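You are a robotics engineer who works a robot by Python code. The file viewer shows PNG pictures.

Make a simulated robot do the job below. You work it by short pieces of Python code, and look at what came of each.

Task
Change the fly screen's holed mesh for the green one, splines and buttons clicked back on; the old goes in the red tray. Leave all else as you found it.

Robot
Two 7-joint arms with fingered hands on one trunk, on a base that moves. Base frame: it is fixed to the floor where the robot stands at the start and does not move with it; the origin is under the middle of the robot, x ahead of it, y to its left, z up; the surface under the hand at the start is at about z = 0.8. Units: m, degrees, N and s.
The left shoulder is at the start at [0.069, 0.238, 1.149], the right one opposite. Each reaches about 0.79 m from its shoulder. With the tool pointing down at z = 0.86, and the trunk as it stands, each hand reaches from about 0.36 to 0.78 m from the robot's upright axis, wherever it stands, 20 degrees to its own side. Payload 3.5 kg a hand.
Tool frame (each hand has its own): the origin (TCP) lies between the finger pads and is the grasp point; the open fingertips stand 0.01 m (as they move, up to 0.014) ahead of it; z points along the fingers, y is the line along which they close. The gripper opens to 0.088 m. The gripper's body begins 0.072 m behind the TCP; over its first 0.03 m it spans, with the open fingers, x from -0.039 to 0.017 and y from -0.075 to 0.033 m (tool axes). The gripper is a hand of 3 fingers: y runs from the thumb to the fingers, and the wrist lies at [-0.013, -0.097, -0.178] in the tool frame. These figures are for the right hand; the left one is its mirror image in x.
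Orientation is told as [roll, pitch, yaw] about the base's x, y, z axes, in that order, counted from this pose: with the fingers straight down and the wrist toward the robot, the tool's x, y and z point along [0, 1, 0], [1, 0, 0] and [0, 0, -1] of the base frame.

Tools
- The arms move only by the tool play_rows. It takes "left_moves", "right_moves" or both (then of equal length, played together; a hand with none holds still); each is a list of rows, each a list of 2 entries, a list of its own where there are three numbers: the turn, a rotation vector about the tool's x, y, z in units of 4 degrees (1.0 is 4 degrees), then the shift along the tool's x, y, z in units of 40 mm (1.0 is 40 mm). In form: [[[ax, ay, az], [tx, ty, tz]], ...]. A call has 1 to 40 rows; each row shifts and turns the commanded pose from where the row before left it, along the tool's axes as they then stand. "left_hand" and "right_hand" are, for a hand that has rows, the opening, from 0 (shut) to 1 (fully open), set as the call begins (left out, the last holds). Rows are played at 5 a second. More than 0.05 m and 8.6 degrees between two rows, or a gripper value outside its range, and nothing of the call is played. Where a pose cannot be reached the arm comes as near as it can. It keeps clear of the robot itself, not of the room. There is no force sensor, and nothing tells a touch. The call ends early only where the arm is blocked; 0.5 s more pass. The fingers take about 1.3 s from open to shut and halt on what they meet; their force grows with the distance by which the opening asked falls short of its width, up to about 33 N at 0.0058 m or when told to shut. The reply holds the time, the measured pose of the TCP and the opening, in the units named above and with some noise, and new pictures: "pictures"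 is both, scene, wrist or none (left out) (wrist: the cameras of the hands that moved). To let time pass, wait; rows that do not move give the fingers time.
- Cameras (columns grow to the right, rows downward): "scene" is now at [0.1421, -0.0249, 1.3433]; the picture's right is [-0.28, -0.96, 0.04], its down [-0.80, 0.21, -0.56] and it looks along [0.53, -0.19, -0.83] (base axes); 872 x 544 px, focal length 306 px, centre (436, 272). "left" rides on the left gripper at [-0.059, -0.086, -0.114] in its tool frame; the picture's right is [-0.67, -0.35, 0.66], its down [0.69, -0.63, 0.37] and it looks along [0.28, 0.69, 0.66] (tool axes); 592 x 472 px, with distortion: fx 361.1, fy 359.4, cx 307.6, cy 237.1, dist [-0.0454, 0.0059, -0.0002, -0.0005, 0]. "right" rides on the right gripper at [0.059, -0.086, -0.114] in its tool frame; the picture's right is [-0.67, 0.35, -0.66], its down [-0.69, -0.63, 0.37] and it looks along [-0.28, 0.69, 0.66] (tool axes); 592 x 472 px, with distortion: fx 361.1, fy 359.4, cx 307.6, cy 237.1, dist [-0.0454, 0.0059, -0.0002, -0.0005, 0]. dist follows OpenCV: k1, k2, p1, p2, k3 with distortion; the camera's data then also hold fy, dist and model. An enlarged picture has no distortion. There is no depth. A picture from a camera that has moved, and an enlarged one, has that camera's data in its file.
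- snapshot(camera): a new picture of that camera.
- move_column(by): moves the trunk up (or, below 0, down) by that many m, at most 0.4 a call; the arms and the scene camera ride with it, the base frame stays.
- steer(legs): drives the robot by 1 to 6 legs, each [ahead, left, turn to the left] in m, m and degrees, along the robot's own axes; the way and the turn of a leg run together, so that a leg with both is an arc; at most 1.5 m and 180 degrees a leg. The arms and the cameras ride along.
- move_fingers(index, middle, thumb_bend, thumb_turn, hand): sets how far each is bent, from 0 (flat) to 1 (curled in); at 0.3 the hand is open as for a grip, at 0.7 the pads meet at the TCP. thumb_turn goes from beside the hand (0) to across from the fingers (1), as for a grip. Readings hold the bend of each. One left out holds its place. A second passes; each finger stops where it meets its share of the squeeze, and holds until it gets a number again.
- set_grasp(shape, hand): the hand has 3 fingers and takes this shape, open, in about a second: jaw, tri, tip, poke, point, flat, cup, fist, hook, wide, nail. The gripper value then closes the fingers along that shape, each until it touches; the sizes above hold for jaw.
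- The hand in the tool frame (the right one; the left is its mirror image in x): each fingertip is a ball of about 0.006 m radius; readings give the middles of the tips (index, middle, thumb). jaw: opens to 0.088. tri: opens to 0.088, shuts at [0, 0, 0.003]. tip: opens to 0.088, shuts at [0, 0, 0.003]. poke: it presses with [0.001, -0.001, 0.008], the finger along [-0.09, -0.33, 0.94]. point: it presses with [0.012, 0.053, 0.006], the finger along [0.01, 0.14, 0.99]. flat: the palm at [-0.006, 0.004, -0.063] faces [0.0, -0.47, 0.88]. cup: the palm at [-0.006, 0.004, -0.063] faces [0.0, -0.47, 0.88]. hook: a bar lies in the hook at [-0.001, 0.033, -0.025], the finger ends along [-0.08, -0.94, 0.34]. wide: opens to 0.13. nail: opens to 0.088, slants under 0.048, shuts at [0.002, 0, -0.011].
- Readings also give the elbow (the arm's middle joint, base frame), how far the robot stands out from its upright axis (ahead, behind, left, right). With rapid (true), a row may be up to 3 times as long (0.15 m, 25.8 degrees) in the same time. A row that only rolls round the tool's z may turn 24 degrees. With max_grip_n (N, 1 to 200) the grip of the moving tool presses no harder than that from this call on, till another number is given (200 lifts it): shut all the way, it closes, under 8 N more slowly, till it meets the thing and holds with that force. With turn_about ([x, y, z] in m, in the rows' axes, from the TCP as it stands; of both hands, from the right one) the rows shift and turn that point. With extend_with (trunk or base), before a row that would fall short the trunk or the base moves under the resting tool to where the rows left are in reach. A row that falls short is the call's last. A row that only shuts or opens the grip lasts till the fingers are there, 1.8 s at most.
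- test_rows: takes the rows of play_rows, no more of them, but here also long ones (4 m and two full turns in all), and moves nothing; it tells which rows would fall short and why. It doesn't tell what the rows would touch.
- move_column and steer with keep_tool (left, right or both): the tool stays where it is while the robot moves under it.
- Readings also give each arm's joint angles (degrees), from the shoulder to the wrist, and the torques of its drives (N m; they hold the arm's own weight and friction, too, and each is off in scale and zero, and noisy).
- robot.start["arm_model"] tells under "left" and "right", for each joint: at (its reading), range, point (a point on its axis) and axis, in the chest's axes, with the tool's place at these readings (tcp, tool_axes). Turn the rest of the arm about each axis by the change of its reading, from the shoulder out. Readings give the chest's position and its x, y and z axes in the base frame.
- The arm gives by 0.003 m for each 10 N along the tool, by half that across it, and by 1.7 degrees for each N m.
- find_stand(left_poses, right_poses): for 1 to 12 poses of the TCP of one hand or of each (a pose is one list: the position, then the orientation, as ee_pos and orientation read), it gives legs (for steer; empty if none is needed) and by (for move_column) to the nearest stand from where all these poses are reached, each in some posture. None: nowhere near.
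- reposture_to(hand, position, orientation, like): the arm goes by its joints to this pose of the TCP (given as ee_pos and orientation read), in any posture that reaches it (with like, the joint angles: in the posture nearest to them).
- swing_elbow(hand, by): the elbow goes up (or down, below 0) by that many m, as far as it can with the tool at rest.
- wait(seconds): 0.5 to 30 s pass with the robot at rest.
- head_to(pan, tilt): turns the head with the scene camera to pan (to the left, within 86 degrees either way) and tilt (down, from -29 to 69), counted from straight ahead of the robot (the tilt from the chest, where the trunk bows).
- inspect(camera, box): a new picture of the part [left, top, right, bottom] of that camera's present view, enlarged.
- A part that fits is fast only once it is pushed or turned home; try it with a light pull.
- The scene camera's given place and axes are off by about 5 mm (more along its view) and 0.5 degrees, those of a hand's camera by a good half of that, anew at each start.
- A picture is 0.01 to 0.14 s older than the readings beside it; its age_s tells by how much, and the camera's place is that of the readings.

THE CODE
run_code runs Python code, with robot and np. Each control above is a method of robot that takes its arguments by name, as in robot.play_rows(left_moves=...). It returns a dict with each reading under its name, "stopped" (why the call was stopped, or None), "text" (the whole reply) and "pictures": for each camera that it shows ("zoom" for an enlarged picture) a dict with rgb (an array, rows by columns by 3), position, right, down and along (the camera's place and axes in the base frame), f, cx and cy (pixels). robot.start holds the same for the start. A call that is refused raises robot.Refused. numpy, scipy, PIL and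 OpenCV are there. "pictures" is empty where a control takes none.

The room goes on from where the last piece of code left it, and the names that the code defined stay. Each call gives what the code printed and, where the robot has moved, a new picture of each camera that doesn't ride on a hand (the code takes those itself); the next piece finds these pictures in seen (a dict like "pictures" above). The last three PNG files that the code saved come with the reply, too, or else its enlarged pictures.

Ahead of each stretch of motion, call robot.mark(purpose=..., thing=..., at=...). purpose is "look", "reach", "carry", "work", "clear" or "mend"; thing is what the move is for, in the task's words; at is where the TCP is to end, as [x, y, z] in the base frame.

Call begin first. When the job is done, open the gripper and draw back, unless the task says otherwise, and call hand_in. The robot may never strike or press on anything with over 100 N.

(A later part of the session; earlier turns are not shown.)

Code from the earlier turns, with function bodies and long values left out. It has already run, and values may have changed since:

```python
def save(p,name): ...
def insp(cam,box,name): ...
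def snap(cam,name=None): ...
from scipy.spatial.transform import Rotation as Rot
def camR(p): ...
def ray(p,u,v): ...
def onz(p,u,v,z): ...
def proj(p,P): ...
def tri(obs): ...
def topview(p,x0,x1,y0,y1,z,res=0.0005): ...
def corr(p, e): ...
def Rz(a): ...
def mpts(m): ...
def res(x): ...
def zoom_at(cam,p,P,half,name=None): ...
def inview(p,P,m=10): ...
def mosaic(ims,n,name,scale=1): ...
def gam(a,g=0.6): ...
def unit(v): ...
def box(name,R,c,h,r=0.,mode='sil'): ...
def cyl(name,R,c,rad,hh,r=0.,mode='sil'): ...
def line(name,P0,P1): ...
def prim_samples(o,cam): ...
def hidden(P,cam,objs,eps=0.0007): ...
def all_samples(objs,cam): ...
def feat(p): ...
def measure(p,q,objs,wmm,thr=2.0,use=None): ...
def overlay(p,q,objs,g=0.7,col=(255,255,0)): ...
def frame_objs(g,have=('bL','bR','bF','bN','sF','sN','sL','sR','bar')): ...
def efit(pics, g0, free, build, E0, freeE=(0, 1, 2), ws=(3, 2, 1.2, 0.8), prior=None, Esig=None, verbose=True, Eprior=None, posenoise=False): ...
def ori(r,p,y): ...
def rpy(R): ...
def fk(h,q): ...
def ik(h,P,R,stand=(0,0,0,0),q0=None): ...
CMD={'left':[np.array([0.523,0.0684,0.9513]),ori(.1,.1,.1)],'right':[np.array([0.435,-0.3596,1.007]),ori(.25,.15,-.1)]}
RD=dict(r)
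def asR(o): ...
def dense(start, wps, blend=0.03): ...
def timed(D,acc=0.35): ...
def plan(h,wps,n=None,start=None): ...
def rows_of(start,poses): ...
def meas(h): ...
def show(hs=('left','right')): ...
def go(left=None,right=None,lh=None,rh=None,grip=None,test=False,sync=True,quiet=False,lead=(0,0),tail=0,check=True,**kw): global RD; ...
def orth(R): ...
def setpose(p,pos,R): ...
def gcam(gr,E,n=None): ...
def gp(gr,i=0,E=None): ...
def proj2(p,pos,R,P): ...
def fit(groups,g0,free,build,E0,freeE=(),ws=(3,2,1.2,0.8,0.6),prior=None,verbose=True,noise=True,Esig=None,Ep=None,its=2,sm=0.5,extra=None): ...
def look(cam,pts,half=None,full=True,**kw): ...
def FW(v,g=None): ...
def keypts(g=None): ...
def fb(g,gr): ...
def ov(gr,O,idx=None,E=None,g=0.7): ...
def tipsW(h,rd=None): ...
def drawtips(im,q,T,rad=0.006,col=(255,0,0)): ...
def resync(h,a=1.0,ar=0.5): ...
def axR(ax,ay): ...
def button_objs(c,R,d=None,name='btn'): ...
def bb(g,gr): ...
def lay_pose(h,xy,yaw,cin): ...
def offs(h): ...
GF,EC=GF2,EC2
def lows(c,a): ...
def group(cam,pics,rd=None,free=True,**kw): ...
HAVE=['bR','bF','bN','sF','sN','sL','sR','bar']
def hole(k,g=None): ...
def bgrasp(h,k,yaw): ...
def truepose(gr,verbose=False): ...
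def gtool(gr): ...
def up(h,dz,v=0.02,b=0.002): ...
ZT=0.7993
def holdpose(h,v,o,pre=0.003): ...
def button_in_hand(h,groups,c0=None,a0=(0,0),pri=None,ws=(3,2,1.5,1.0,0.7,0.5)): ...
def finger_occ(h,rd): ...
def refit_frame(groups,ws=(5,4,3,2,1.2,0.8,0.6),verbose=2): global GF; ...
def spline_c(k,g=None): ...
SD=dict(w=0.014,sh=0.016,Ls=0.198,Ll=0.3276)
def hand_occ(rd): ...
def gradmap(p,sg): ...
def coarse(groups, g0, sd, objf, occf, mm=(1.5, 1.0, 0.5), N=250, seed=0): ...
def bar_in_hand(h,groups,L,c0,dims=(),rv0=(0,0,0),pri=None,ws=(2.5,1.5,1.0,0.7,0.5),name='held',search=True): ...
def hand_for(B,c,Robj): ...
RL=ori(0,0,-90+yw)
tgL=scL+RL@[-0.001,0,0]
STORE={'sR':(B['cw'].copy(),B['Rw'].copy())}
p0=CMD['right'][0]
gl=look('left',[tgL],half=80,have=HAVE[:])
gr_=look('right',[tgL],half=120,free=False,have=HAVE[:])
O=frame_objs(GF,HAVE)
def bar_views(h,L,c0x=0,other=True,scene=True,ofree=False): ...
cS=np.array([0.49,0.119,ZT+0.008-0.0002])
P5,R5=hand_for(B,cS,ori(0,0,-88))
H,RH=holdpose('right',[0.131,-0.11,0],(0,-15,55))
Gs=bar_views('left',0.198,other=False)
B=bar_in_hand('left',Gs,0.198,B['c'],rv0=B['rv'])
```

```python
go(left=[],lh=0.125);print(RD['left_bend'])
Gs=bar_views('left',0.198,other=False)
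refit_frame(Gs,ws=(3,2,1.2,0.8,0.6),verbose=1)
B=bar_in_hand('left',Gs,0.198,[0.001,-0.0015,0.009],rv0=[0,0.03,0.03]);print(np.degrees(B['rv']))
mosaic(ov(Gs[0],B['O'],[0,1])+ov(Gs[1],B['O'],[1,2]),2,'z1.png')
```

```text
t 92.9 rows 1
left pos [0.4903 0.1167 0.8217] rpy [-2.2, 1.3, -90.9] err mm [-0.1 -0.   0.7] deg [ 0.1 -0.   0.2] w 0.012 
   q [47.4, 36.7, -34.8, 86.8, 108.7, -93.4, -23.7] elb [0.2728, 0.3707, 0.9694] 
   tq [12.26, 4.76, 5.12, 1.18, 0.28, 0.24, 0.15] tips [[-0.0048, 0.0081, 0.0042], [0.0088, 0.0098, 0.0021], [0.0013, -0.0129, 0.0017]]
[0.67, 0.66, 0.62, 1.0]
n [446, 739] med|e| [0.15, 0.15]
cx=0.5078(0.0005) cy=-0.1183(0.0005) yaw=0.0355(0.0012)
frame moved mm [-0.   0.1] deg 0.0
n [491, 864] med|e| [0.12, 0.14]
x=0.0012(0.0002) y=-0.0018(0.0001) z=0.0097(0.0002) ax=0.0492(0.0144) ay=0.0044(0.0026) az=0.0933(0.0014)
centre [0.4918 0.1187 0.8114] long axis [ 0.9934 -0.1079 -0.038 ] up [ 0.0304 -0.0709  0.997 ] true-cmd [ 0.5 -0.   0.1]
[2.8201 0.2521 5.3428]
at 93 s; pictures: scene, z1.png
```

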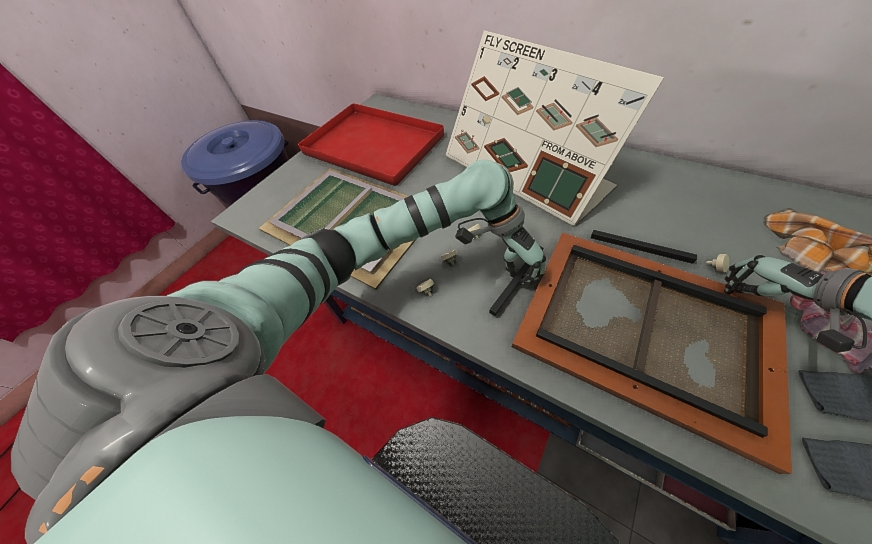

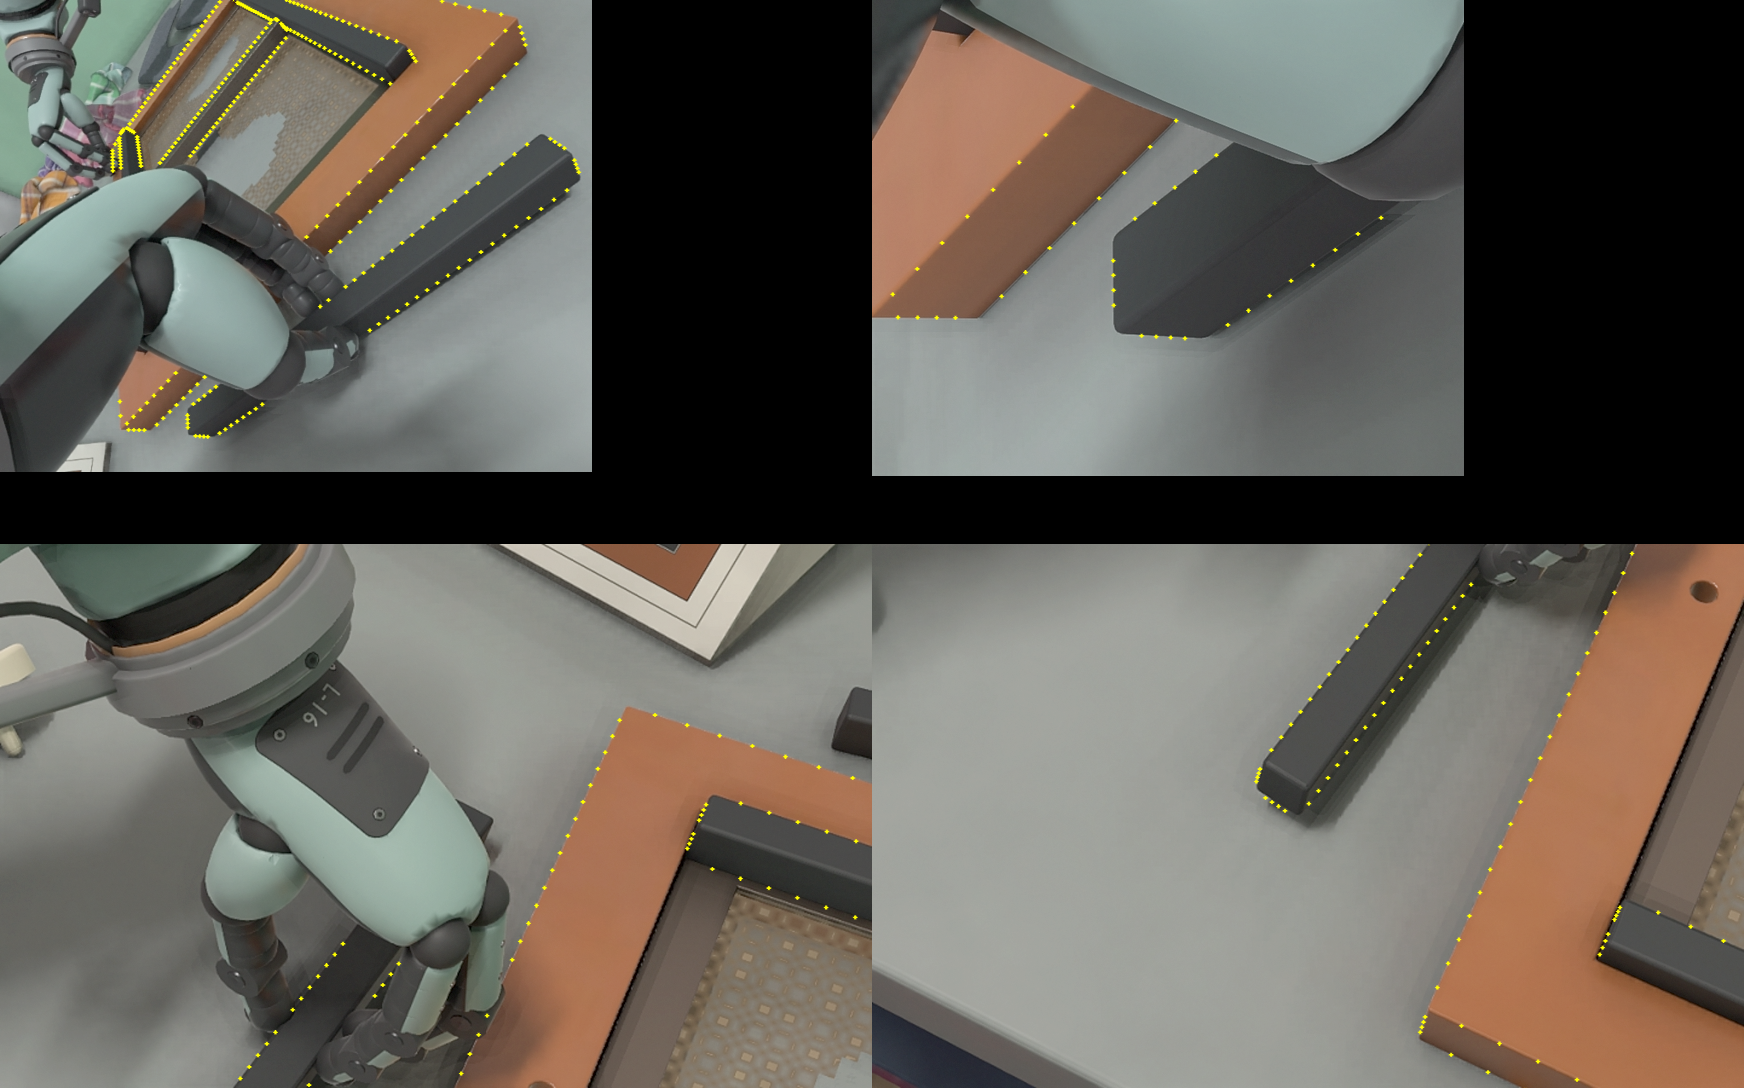

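```python
P5,R5=hand_for(B,[0.4915,0.119,ZT+0.008-0.0002],ori(0,0,-89));P5=P5-(B['tool'][0]-CMD['left'][0]);print(P5,rpy(R5))
R5=ori(-1,0,rpy(R5)[2])
go(left=[(P5,R5,0.04)],quiet=True)
STORE['sL']=(np.array([0.4915,0.119,ZT+0.008]),ori(0,0,-89))
yw=np.degrees(GF['yaw']);RF=ori(0,0,yw);scF=spline_c('sF');tgF=scF+RF@[0.018,0,0];tgF[2]=FW([0,0,0.0110])[2]
robot.mark(purpose='clear',thing='left short spline, laid on the table',at=(P5+[0,0,0.04]).tolist())
go(left=[],lh=0.36,quiet=True)
robot.mark(purpose='reach',thing='far long spline',at=tgF.tolist())
go(left=[(P5+[0,0,0.055],R5,0.12,0.02),([0.57,-0.02,0.89],(0,0,-35),0.22,0.04),(tgF+[0,0,0.04],RF,0.2,0.02),(tgF+[0,0,0.005],RF,0.06)])
gl=look('left',[tgF]+keypts(),half=80,have=HAVE[:]);gr_=look('right',[tgF],half=70,free=False,have=HAVE[:]);gs=look('scene',keypts()[:4]+[STORE['sL'][0]],half=70,have=HAVE[:])
refit_frame([gl,gs,gr_],ws=(3,2,1.2,0.8,0.6),verbose=1)
tp=gtool(gl);print('left true-cmd',np.round((tp[0]-CMD['left'][0])*1000,1),'spline in tool',tp[1].T@(spline_c('sF')-tp[0]),'height over frame',tp[0][2]-FW([0,0,0])[2])
O=frame_objs(GF,HAVE);ims=ov(gl,O,[0,1])+ov(gr_,O);drawtips(ims[1],gp(gl,1),tipsW('left'))
mosaic(ims,2,'z1.png')
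```

```text
[0.49   0.1176 0.8168] [ -0.3834  -2.8043 -83.6467]
t 100.5 rows 17
left pos [ 0.6161 -0.0962  0.8357] rpy [-0.1, 0.2, 1.8] err mm [2.4 0.3 1.1] deg [-0.1  0.2 -0.2] w 0.0304 
   q [77.0, -1.7, -54.3, 44.4, 45.8, -81.8, 87.0] elb [0.3327, 0.1366, 1.0398] 
   tq [14.19, 1.94, 3.77, 1.15, -0.28, -0.06, 0.24] tips [[-0.0053, 0.0207, 0.0032], [0.0097, 0.0209, 0.0027], [-0.0006, -0.0235, 0.003]]
n [179, 629, 193] med|e| [0.08, 0.21, 0.15]
cx=0.5074(0.0004) cy=-0.1174(0.0004) yaw=0.0348(0.0011)
frame moved mm [-0.4  0.9] deg -0.04
left true-cmd [ 1.6 -0.5  0.4] spline in tool [-0.0165 -0.0019  0.015 ] height over frame 0.016433336019056943
at 100 s; pictures: scene, z1.png
```

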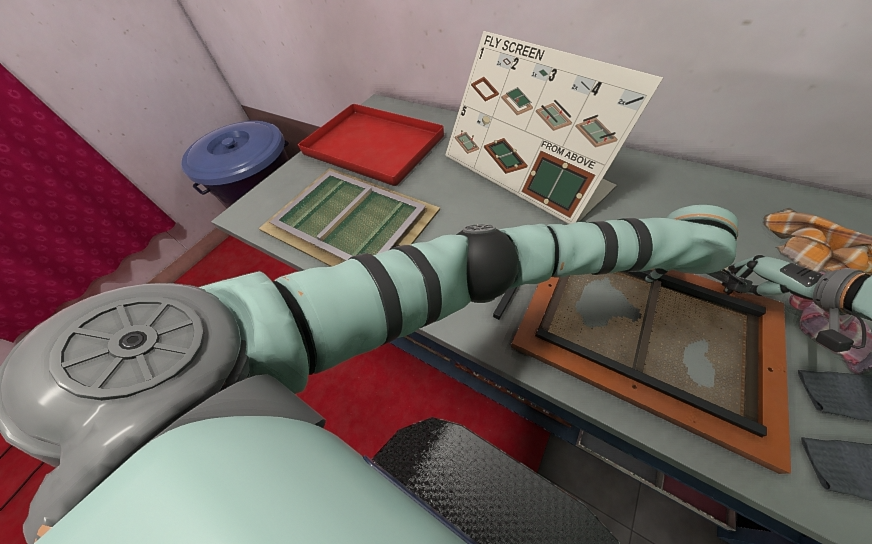

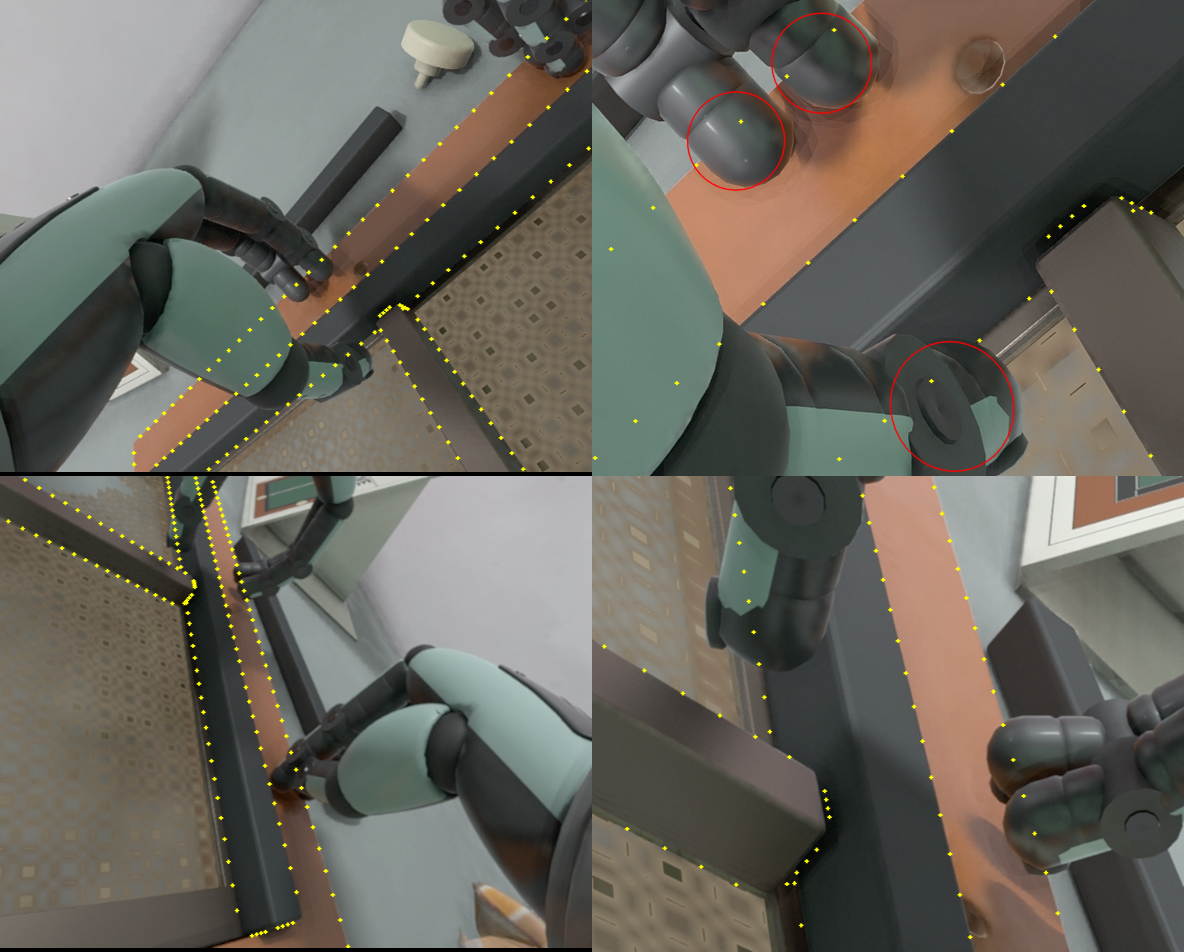

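```python
CMD['left'][0]=CMD['left'][0]+[0.0005,0,0]
robot.mark(purpose='work',thing='far long spline: grip and pull out',at=(tgF+[0,0,0.04]).tolist())
RF2=ori(0,-8,yw+0.2)
go(left=[(CMD['left'][0]+[-0.002,0,-0.0059],RF2,0.04)],quiet=True)
go(left=[],lh=0.0,grip=33,quiet=True);show(['left'])
go(left=[up('left',0.009,0.012)],right=[up('right',-0.004,0.02)],lead=(1,0))
gl=look('left',[tgF],half=80,have=HAVE[:]);gr_=look('right',[tgF],half=120,free=False,have=HAVE[:])
O=frame_objs(GF,HAVE)
mosaic(ov(gl,O)+ov(gr_,O),2,'z1.png')
```

```text
left pos [ 0.6117 -0.0971  0.8285] rpy [-0.3, -8.0, 2.3] err mm [-0.5 -0.6 -0.2] deg [-0.3 -0.   0. ] w 0.0081 
   q [72.8, 0.4, -58.6, 52.9, 36.3, -82.0, 95.7] elb [0.3248, 0.1504, 1.0192] 
   tq [13.94, 2.12, 4.37, 0.98, -0.51, -0.23, 0.18] tips [[-0.0058, 0.0092, 0.0029], [0.0089, 0.0102, 0.0029], [0.0002, -0.0105, 0.0018]]
t 105.1 rows 6
left pos [ 0.6119 -0.0956  0.839 ] rpy [-0.3, -8.0, 2.3] err mm [-0.3  0.9  1.3] deg [-0.3 -0.   0. ] w 0.008 
   q [73.0, 0.9, -57.7, 54.4, 37.0, -83.7, 95.7] elb [0.3299, 0.1503, 1.0216] 
   tq [14.05, 1.53, 4.54, 1.33, -0.46, -0.05, 0.23] tips [[-0.0058, 0.0092, 0.0029], [0.0078, 0.0101, 0.0027], [0.0002, -0.0105, 0.0018]]
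right pos [ 0.6416 -0.2243  0.8279] rpy [-0.2, -15.3, 54.8] err mm [-0.2 -0.3  7.4] deg [ 0.1 -0.3 -0.3] w 0.0 
   q [51.0, 40.0, -28.6, 58.3, 110.1, -62.1, -40.4] elb [0.284, -0.3845, 0.9945] 
   tq [4.51, 6.62, 0.44, -1.17, -1.1, -1.34, -0.21] tips [[0.0046, -0.0028, 0.0013], [-0.0094, 0.0026, 0.0019], [-0.0014, 0.0041, -0.0002]]
at 105 s; pictures: scene, z1.png
```

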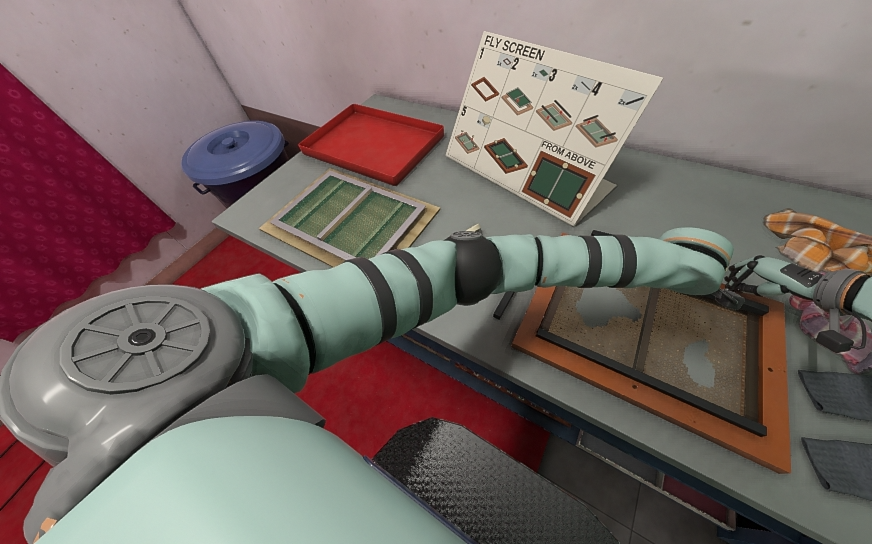

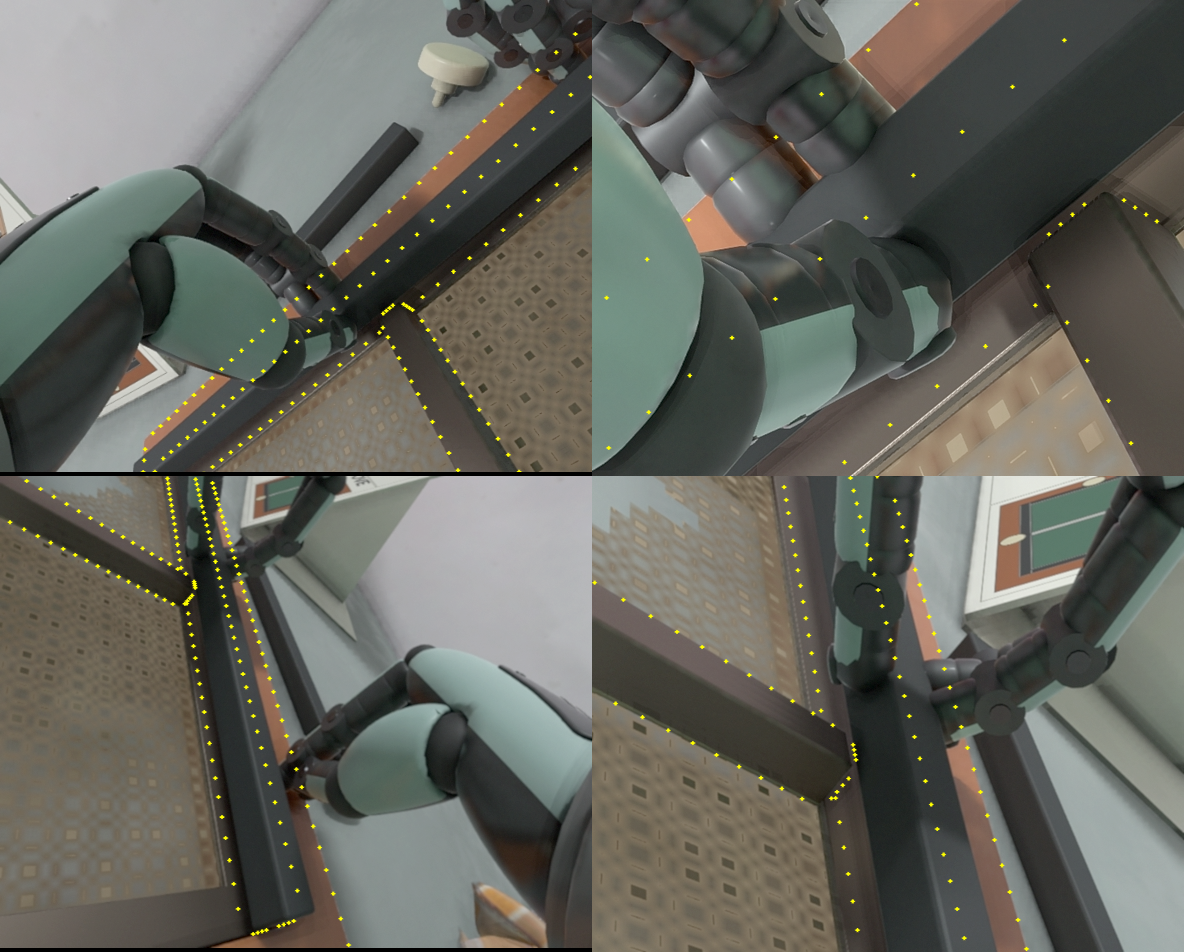

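```python
robot.mark(purpose='carry',thing='far long spline to the free table; right hand lets go of the rim',at=[0.48,0.16,0.816])
go(right=[up('right',0.06,0.15,0.02),([0.57,-0.335,0.93],(0,-8,35),0.2,0.04),([0.47,-0.34,0.92],(0,0,15),0.2)],left=[up('left',0.008,0.03),up('left',0.035,0.08)],lh=0.11,rh=0.36,lead=(5,0))
HAVE.remove('sF')
Gs=bar_views('left',0.3276,-0.0165,ofree=True)
refit_frame(Gs,ws=(3,2,1.2,0.8,0.6),verbose=1)
B=bar_in_hand('left',Gs,0.3276,[-0.0165,-0.001,0.009],rv0=[-0.1,0,0],dims=('L',),pri=dict(ax=0.1));print(np.degrees(B['rv']))
mosaic([ov(g,B['O'],[0])[0] for g in Gs[:2]]+ov(Gs[2],B['O'],[1,2]),2,'z1.png')
```

```text
t 108.4 rows 11
left pos [ 0.6141 -0.0959  0.8733] rpy [-0.3, -8.0, 2.3] err mm [1.9 0.6 0.6] deg [-0.3 -0.   0. ] w 0.0115 
   q [74.3, 2.3, -54.3, 58.9, 40.0, -89.9, 95.4] elb [0.3394, 0.1579, 1.0294] 
   tq [14.29, 0.93, 4.84, 1.13, -0.44, -0.03, 0.15] tips [[-0.0037, 0.011, 0.0026], [0.0085, 0.0123, 0.0029], [0.0012, -0.0116, 0.0019]]
right pos [ 0.4687 -0.3386  0.9206] rpy [-0.2, 0.2, 14.8] err mm [-1.3  1.4  0.6] deg [-0.2  0.1 -0.2] w 0.0318 
   q [29.5, 87.6, -28.6, 120.0, 81.0, -59.4, 48.9] elb [0.142, -0.5332, 1.1346] 
   tq [6.27, 10.3, 6.83, -0.18, 0.07, 0.19, -0.08] tips [[0.0047, 0.0219, 0.0031], [-0.0088, 0.0217, 0.0042], [0.0001, -0.0222, 0.0022]]
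n [40, 143, 465] med|e| [0.4, 0.11, 0.19]
cx=0.5077(0.0005) cy=-0.1179(0.0004) yaw=0.0349(0.0012)
frame moved mm [ 0.3 -0.6] deg 0.01
n [74, 216, 546] med|e| [0.08, 0.09, 0.19]
x=-0.0156(0.0039) y=-0.0012(0.0006) z=0.0092(0.0009) ax=-0.0367(0.0325) ay=0.0974(0.0059) az=0.0204(0.0039) L=0.3274(0.0078)
centre [ 0.6145 -0.112   0.8638] long axis [-0.0337  0.995   0.0941] up [-0.1713 -0.0986  0.9803] true-cmd [1.5 0.1 0.3]
[-2.1049  5.5787  1.1713]
at 108 s; pictures: scene, z1.png
```

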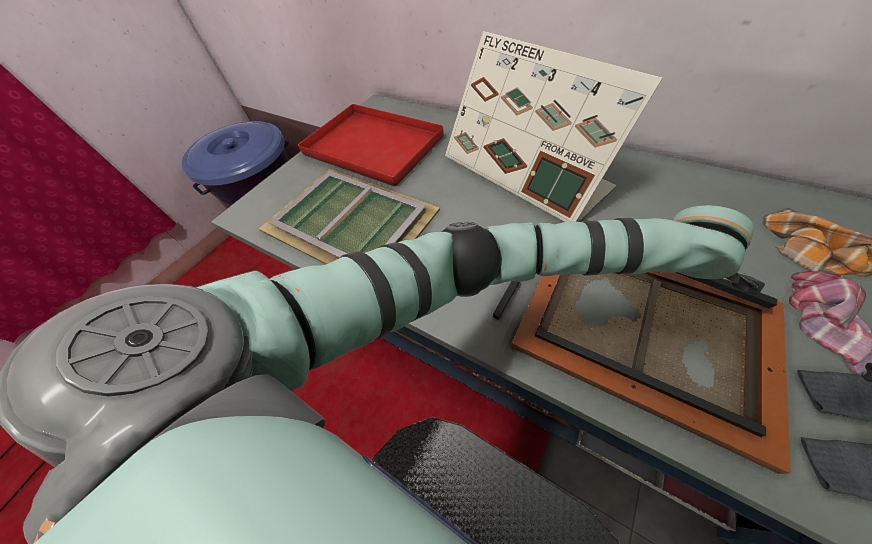

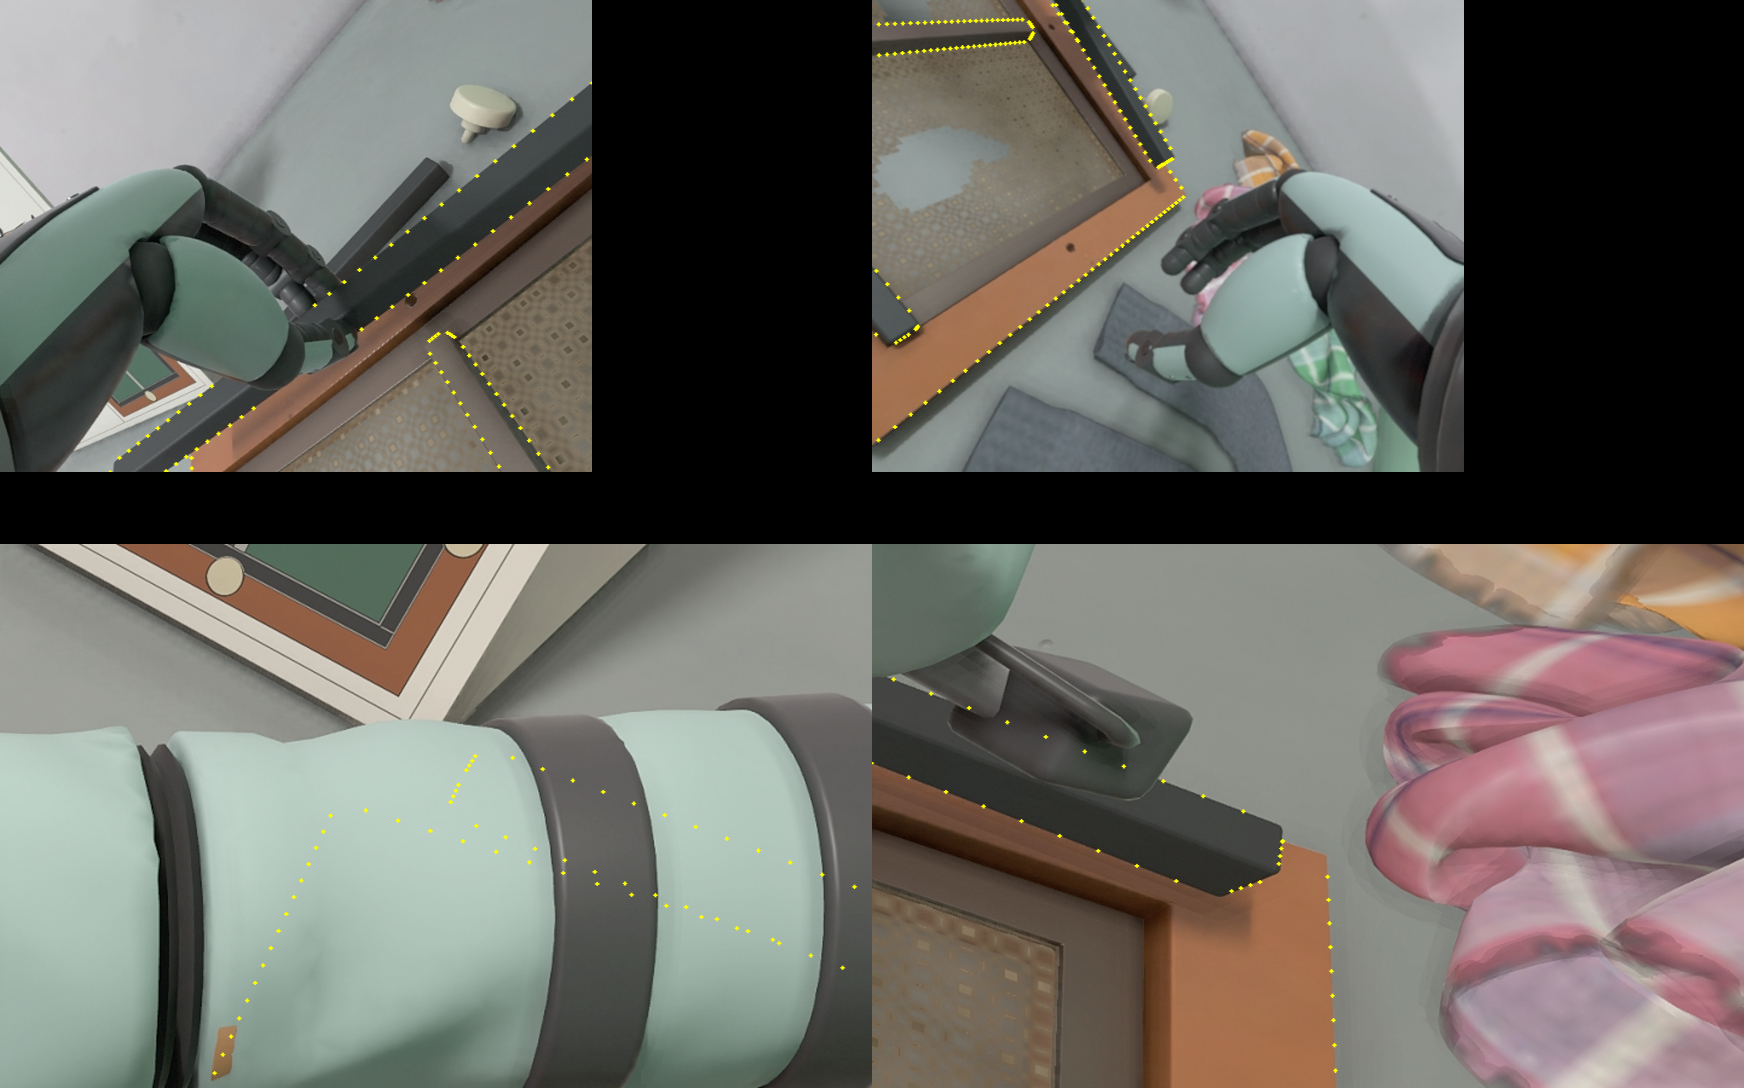

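```python
cS=np.array([0.50,0.17,ZT+0.008]);Bm=dict(B);Bm['R']=Rot.from_rotvec([0,B['rv'][1],B['rv'][2]]).as_matrix()
P5,R5=hand_for(Bm,cS,ori(0,0,-88));print(P5,rpy(R5))
yw=np.degrees(GF['yaw']);RN=ori(0,0,yw);scN=spline_c('sN');tgN=scN+RN@[-0.021,0,0];tgN[2]=FW([0,0,0.0108])[2]
robot.mark(purpose='carry',thing='far long spline to the free table; right hand to the near long spline',at=P5.tolist())
go(left=[([0.60,-0.07,0.905],(0,-6,-2),0.15,0.02),([0.54,0.05,0.905],(-3,-2,-42),0.2,0.05),(P5+[0,0,0.07],R5,0.2,0.03),(P5+[0,0,0.016],R5,0.08)],right=[(tgN+[0.005,-0.02,0.06],RN,0.2,0.03),(tgN+[0,0,0.006],RN,0.07)],lead=(0,11))
gl=look('left',[P5+[0.14,0,0],P5-[0.17,0,0]]+keypts()[:4],half=80,have=HAVE[:]);gr_=look('right',[tgN]+keypts(),half=80,have=HAVE[:]);gs=look('scene',keypts()[:4]+[cS+[0.16,0,0.016],cS+[-0.16,0,0.016]],half=70,have=HAVE[:])
refit_frame([gl,gs,gr_],ws=(3,2,1.2,0.8,0.6),verbose=1)
B=bar_in_hand('left',[gl,gs],0.3276,B['c'],rv0=B['rv'],dims=('L',));print(np.degrees(B['rv']))
tp=gtool(gr_);print('right true-cmd',np.round((tp[0]-CMD['right'][0])*1000,1),'spline in tool',tp[1].T@(spline_c('sN')-tp[0]),'height over frame',tp[0][2]-FW([0,0,0])[2])
mosaic(ov(gl,B['O'],[0])+ov(gr_,B['O'],[0])+ov(gs,B['O'],[5,6]),2,'z1.png')
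```

```text
[0.5165 0.1697 0.815 ] [ -5.5783   0.057  -86.8306]
t 113.3 rows 22
left pos [0.5168 0.1705 0.8308] rpy [-5.7, -0.1, -86.7] err mm [ 0.3  0.8 -0.2] deg [-0.2  0.1  0.1] w 0.0115 
   q [51.8, 44.4, -38.9, 78.4, 120.0, -90.1, -30.1] elb [0.2819, 0.3992, 1.0076] 
   tq [12.74, 6.16, 6.37, 0.78, 0.39, 0.25, 0.19] tips [[-0.0045, 0.0101, 0.0031], [0.0077, 0.0107, 0.0033], [0.0, -0.0107, 0.0022]]
right pos [ 0.402  -0.1416  0.8355] rpy [-0.2, 0.0, 2.1] err mm [0.2 1.  0.1] deg [-0.2 -0.   0.1] w 0.0318 
   q [40.9, 50.4, -55.7, 133.7, 54.4, -109.9, 110.5] elb [0.2298, -0.4355, 0.983] 
   tq [7.57, 4.55, 5.08, 2.2, -0.21, -0.13, -0.08] tips [[0.0047, 0.0219, 0.0031], [-0.0088, 0.0217, 0.0042], [0.0001, -0.0222, 0.0022]]
n [298, 489, 289] med|e| [0.15, 0.18, 0.13]
cx=0.5075(0.0004) cy=-0.1185(0.0004) yaw=0.0353(0.0010)
frame moved mm [-0.2 -0.5] deg 0.02
n [333, 585] med|e| [0.12, 0.15]
x=-0.0163(0.0004) y=-0.0002(0.0002) z=0.0103(0.0003) ax=-0.0061(0.0215) ay=0.0784(0.0022) az=0.0286(0.0013) L=0.3272(0.0008)
centre [0.5    0.1697 0.8221] long axis [ 0.9994  0.0284 -0.0196] up [0.0193 0.0105 0.9998] true-cmd [ 0.8  0.8 -0.3]
[-0.3491  4.4909  1.6403]
right true-cmd [-0.3 -0.5 -0.3] spline in tool [0.021  0.0002 0.0149] height over frame 0.016487182243493437
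at 113 s; pictures: scene, z1.png
```

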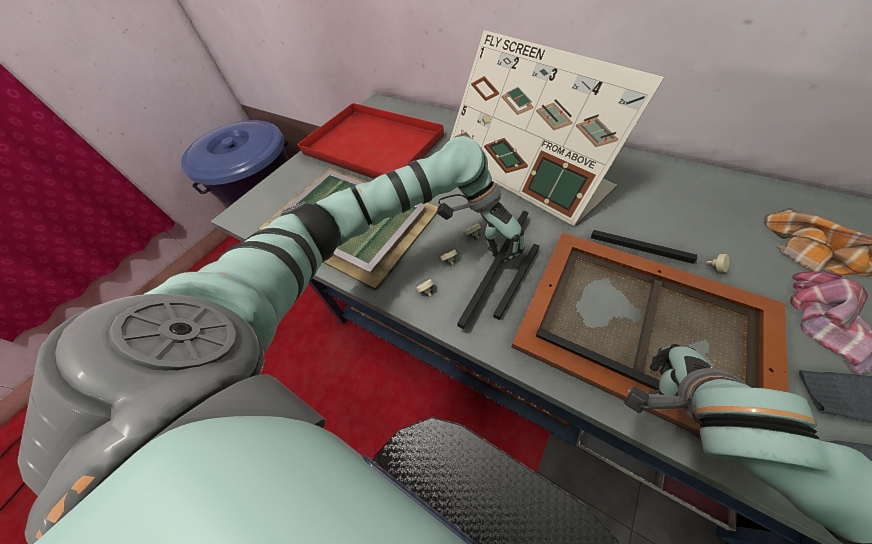

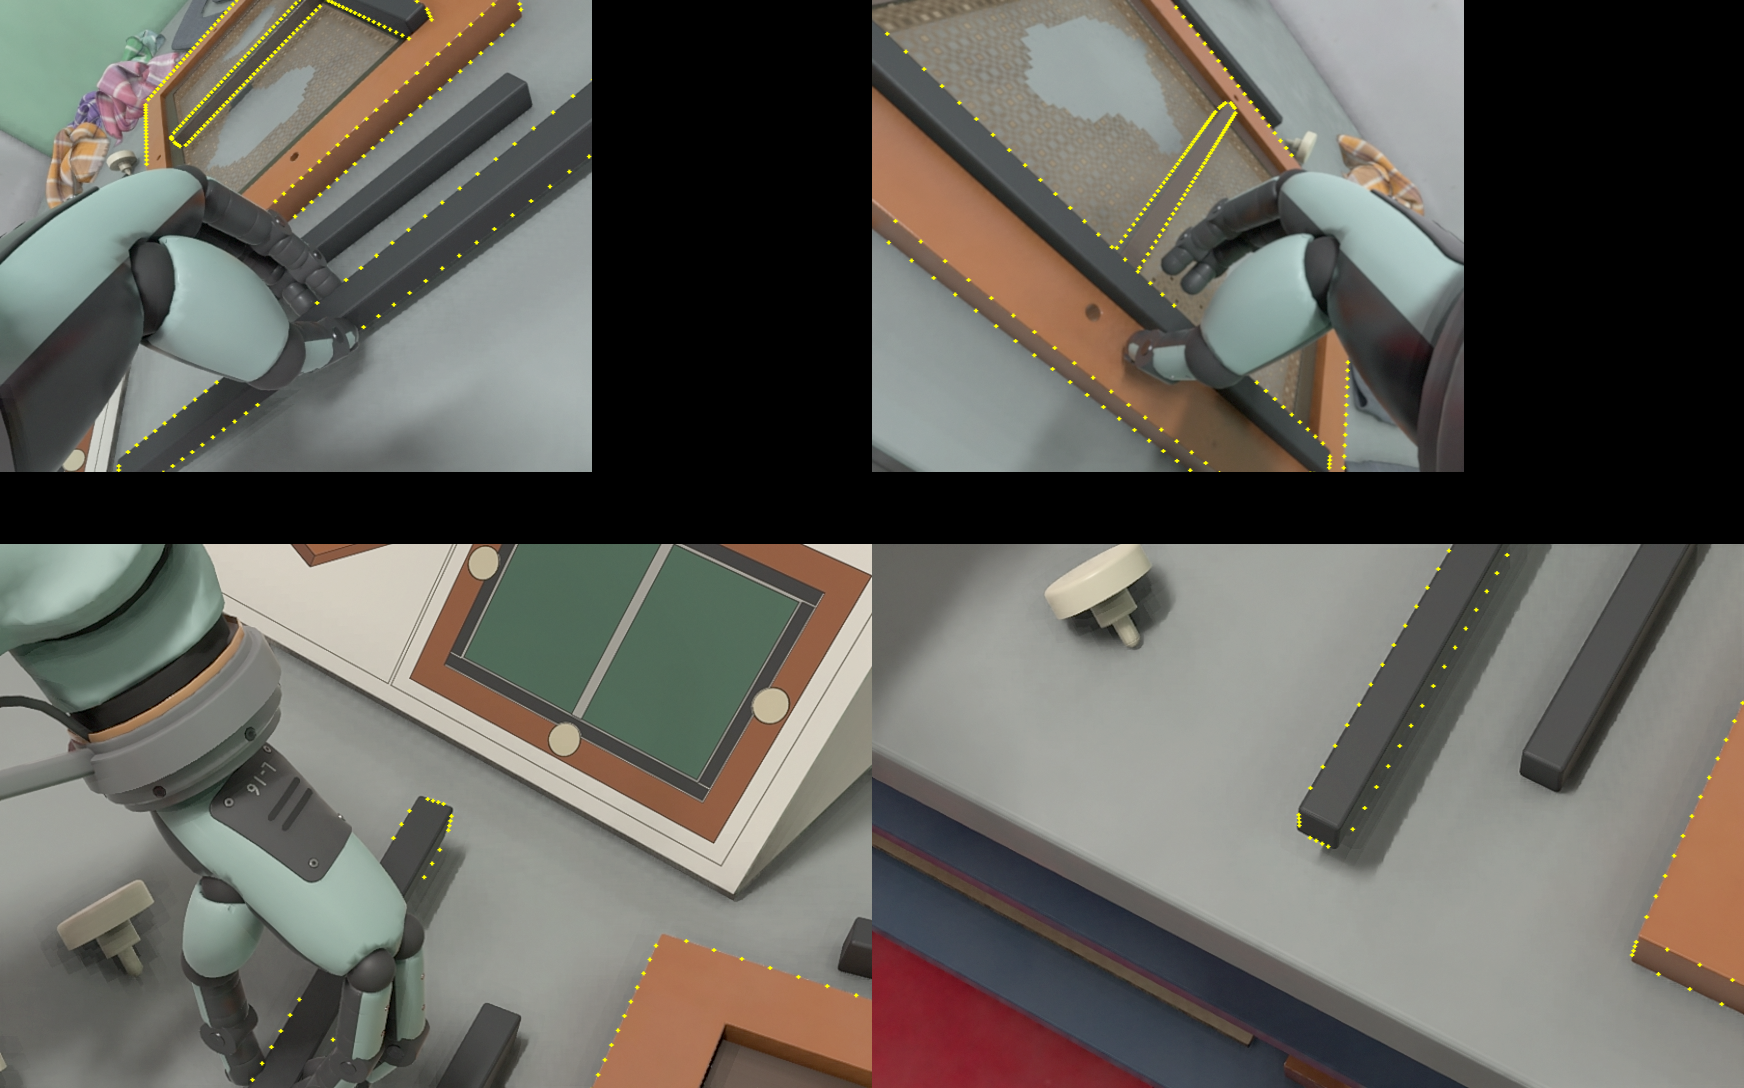

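```python
SD['Ll']=0.3274
P5,R5=hand_for(B,[0.50,0.17,ZT+0.008-0.0003],ori(0,0,-88.3));P5=P5-(B['tool'][0]-CMD['left'][0])
go(left=[(P5,R5,0.03)],quiet=True)
STORE['sF']=(np.array([0.50,0.17,ZT+0.008]),ori(0,0,-88.3))
yw=np.degrees(GF['yaw']);RB=ori(0,0,-90+yw);tgB=FW([-0.001,0,0.0050])
robot.mark(purpose='clear',thing='far long spline, laid on the table',at=(P5+[0,0,0.04]).tolist())
go(left=[],lh=0.34,quiet=True)
robot.mark(purpose='reach',thing='middle bar of the holed mesh; near long spline',at=tgB.tolist())
go(left=[(P5+[0,0,0.06],R5,0.12,0.025),(tgB+[0,0.01,0.06],RB,0.22,0.03),(tgB+[0,0,0.015],RB,0.1,0.005),(tgB+[0,0,0.001],RB,0.04)],right=[(CMD['right'][0]+[0.0002,0,-0.0056],RN,0.02)],lead=(0,10))
gl=look('left',[tgB]+keypts()[:4],half=80,have=HAVE[:]);gs=look('scene',keypts()[:4],half=70,have=HAVE[:])
refit_frame([gl,gs],ws=(3,2,1.2,0.8,0.6),verbose=1)
tp=gtool(gl);print('left true-cmd',np.round((tp[0]-CMD['left'][0])*1000,1),'bar top in tool',tp[1].T@(FW([0,0,GF['barh']])-tp[0]))
O=frame_objs(GF,HAVE);ims=ov(gl,O,[0,1]);drawtips(ims[1],gp(gl,1),tipsW('left'))
mosaic(ims,2,'z1.png')
go(right=[(tgN+[0,0,0.05],RN,0.1,0.02),([0.335,-0.142,0.87],RN,0.1,0.02),([0.335,-0.142,0.816],RN,0.1)],test=True)
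```

```text
t 119.8 rows 14
left pos [ 0.507  -0.1192  0.8242] rpy [-0.2, 0.1, -88.1] err mm [ 0.5 -0.7 -0.4] deg [ 0.1  0.2 -0.1] w 0.0296 
   q [68.3, 9.4, -52.5, 61.6, 93.9, -72.4, -17.0] elb [0.3322, 0.2015, 1.0066] 
   tq [13.81, 2.15, 4.64, 1.59, 0.16, 0.24, 0.15] tips [[-0.0053, 0.0194, 0.003], [0.0088, 0.0203, 0.0029], [0.0003, -0.0225, 0.0021]]
right pos [ 0.4019 -0.1416  0.8307] rpy [-0.1, 0.1, 2.1] err mm [-0.1  1.   0.9] deg [-0.1  0.1  0.1] w 0.0301 
   q [40.6, 50.2, -56.0, 133.0, 53.3, -108.9, 110.0] elb [0.2279, -0.4298, 0.9826] 
   tq [6.98, 5.6, 4.43, 1.97, 0.12, -0.25, -0.09] tips [[0.0047, 0.0219, 0.0031], [-0.0088, 0.0217, 0.0042], [-0.0003, -0.0215, 0.0031]]
n [181, 420] med|e| [0.21, 0.25]
cx=0.5074(0.0005) cy=-0.1177(0.0006) yaw=0.0353(0.0014)
frame moved mm [-0.1  0.7] deg 0.0
left true-cmd [ 1.1 -0.7 -1. ] bar top in tool [-0.0001 -0.0014  0.0006]
TEST 10 right hand would fall short: row 6 (row 6: joint 4 at its end (1 is at the shoulder); short by 0.007 m and 0.0 degrees; another posture of the arm reaches the last pose; with extend_with the robot looks for a place from which the rows are in reach)
right fingertips at the last pose, as now bent (base frame): [[0.357, -0.136, 0.813], [0.357, -0.15, 0.812], [0.313, -0.142, 0.813]]
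at 120 s; pictures: scene, z1.png
```

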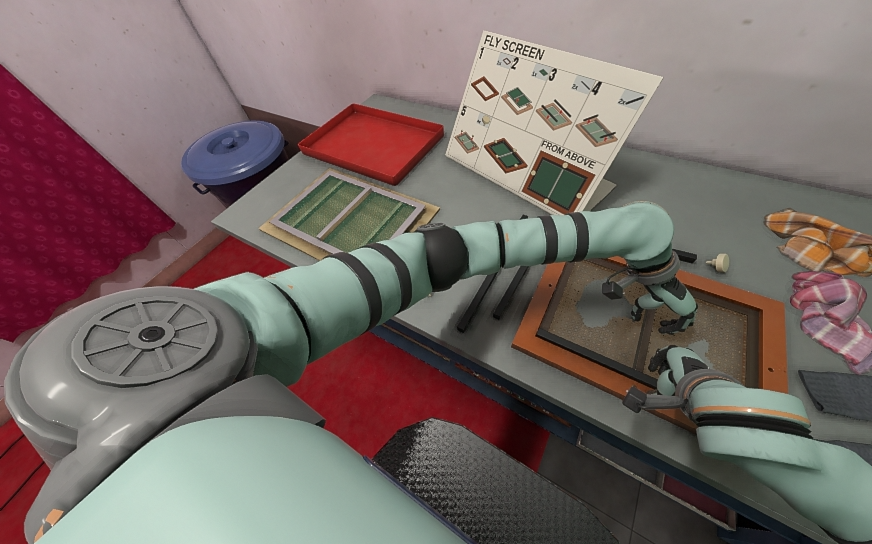

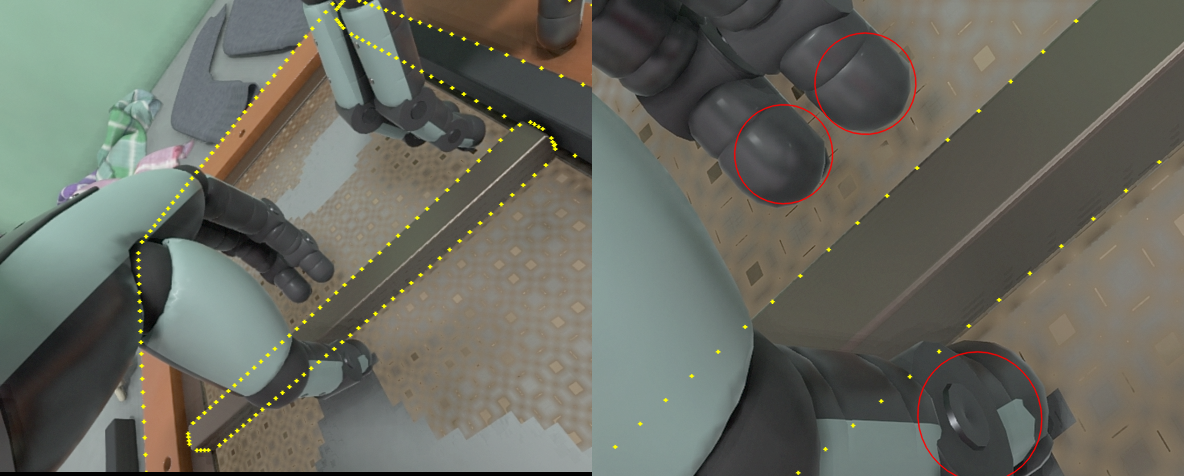

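```python
robot.mark(purpose='work',thing='near long spline: grip and pull out',at=(tgN+[0,0,0.035]).tolist())
go(left=[up('left',-0.0012,0.005)],right=[],lh=0.0,rh=0.0,grip=33,quiet=True,tail=3);show()
go(left=[up('left',-0.0065,0.02)],right=[up('right',0.009,0.012)],lead=(0,2))
gl=look('left',[tgB,tgN],half=80,free=False,have=HAVE[:]);gr_=look('right',[tgN],half=120,have=HAVE[:])
O=frame_objs(GF,HAVE)
mosaic(ov(gl,O,[0,1])+ov(gr_,O),2,'z1.png')
```

```text
left pos [ 0.5076 -0.1198  0.8247] rpy [-0.3, 0.0, -88.1] err mm [ 1.1 -1.3  1.3] deg [-0.   0.3 -0.1] w 0.0021 
   q [68.2, 9.4, -52.5, 61.8, 93.9, -72.4, -17.0] elb [0.3358, 0.2064, 1.0069] 
   tq [12.81, 1.98, 4.43, -0.17, -0.13, 0.11, 0.07] tips [[-0.004, 0.0047, 0.0044], [0.0098, 0.0061, 0.0028], [0.0004, -0.0118, 0.0012]]
right pos [ 0.4015 -0.1429  0.8307] rpy [-0.2, -0.1, 2.1] err mm [-0.5 -0.3  0.9] deg [-0.2 -0.1  0.1] w 0.0073 
   q [40.5, 50.1, -56.1, 133.0, 52.9, -108.9, 109.9] elb [0.2262, -0.4359, 0.9833] 
   tq [7.93, 3.34, 4.84, 2.81, 0.1, 0.27, -0.02] tips [[0.0044, 0.0093, 0.0034], [-0.0091, 0.0098, 0.0033], [0.0005, -0.0107, 0.002]]
t 124.0 rows 7
left pos [ 0.5063 -0.1198  0.8234] rpy [-0.2, -0.2, -88.0] err mm [-0.2 -1.3  6.5] deg [-0.2  0.2 -0. ] w 0.0021 
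   q [68.1, 9.2, -52.4, 61.4, 93.8, -72.1, -17.5] elb [0.3344, 0.2048, 1.0061] 
   tq [7.04, 2.29, 0.0, -1.68, -0.64, -1.0, 0.09] tips [[-0.0046, 0.0049, 0.0034], [0.0098, 0.0061, 0.0028], [0.0017, -0.0116, 0.0018]]
right pos [ 0.401  -0.142   0.8399] rpy [-0.2, -0.1, 2.1] err mm [-1.   0.6  1.1] deg [-0.2 -0.1  0.1] w 0.0072 
   q [41.2, 50.2, -55.3, 133.9, 55.3, -110.7, 110.8] elb [0.2282, -0.4335, 0.9827] 
   tq [8.2, 4.43, 5.35, 2.47, -0.05, -0.07, 0.02] tips [[0.0044, 0.0093, 0.0034], [-0.0091, 0.0098, 0.0033], [0.0005, -0.0107, 0.002]]
at 124 s; pictures: scene, z1.png
```

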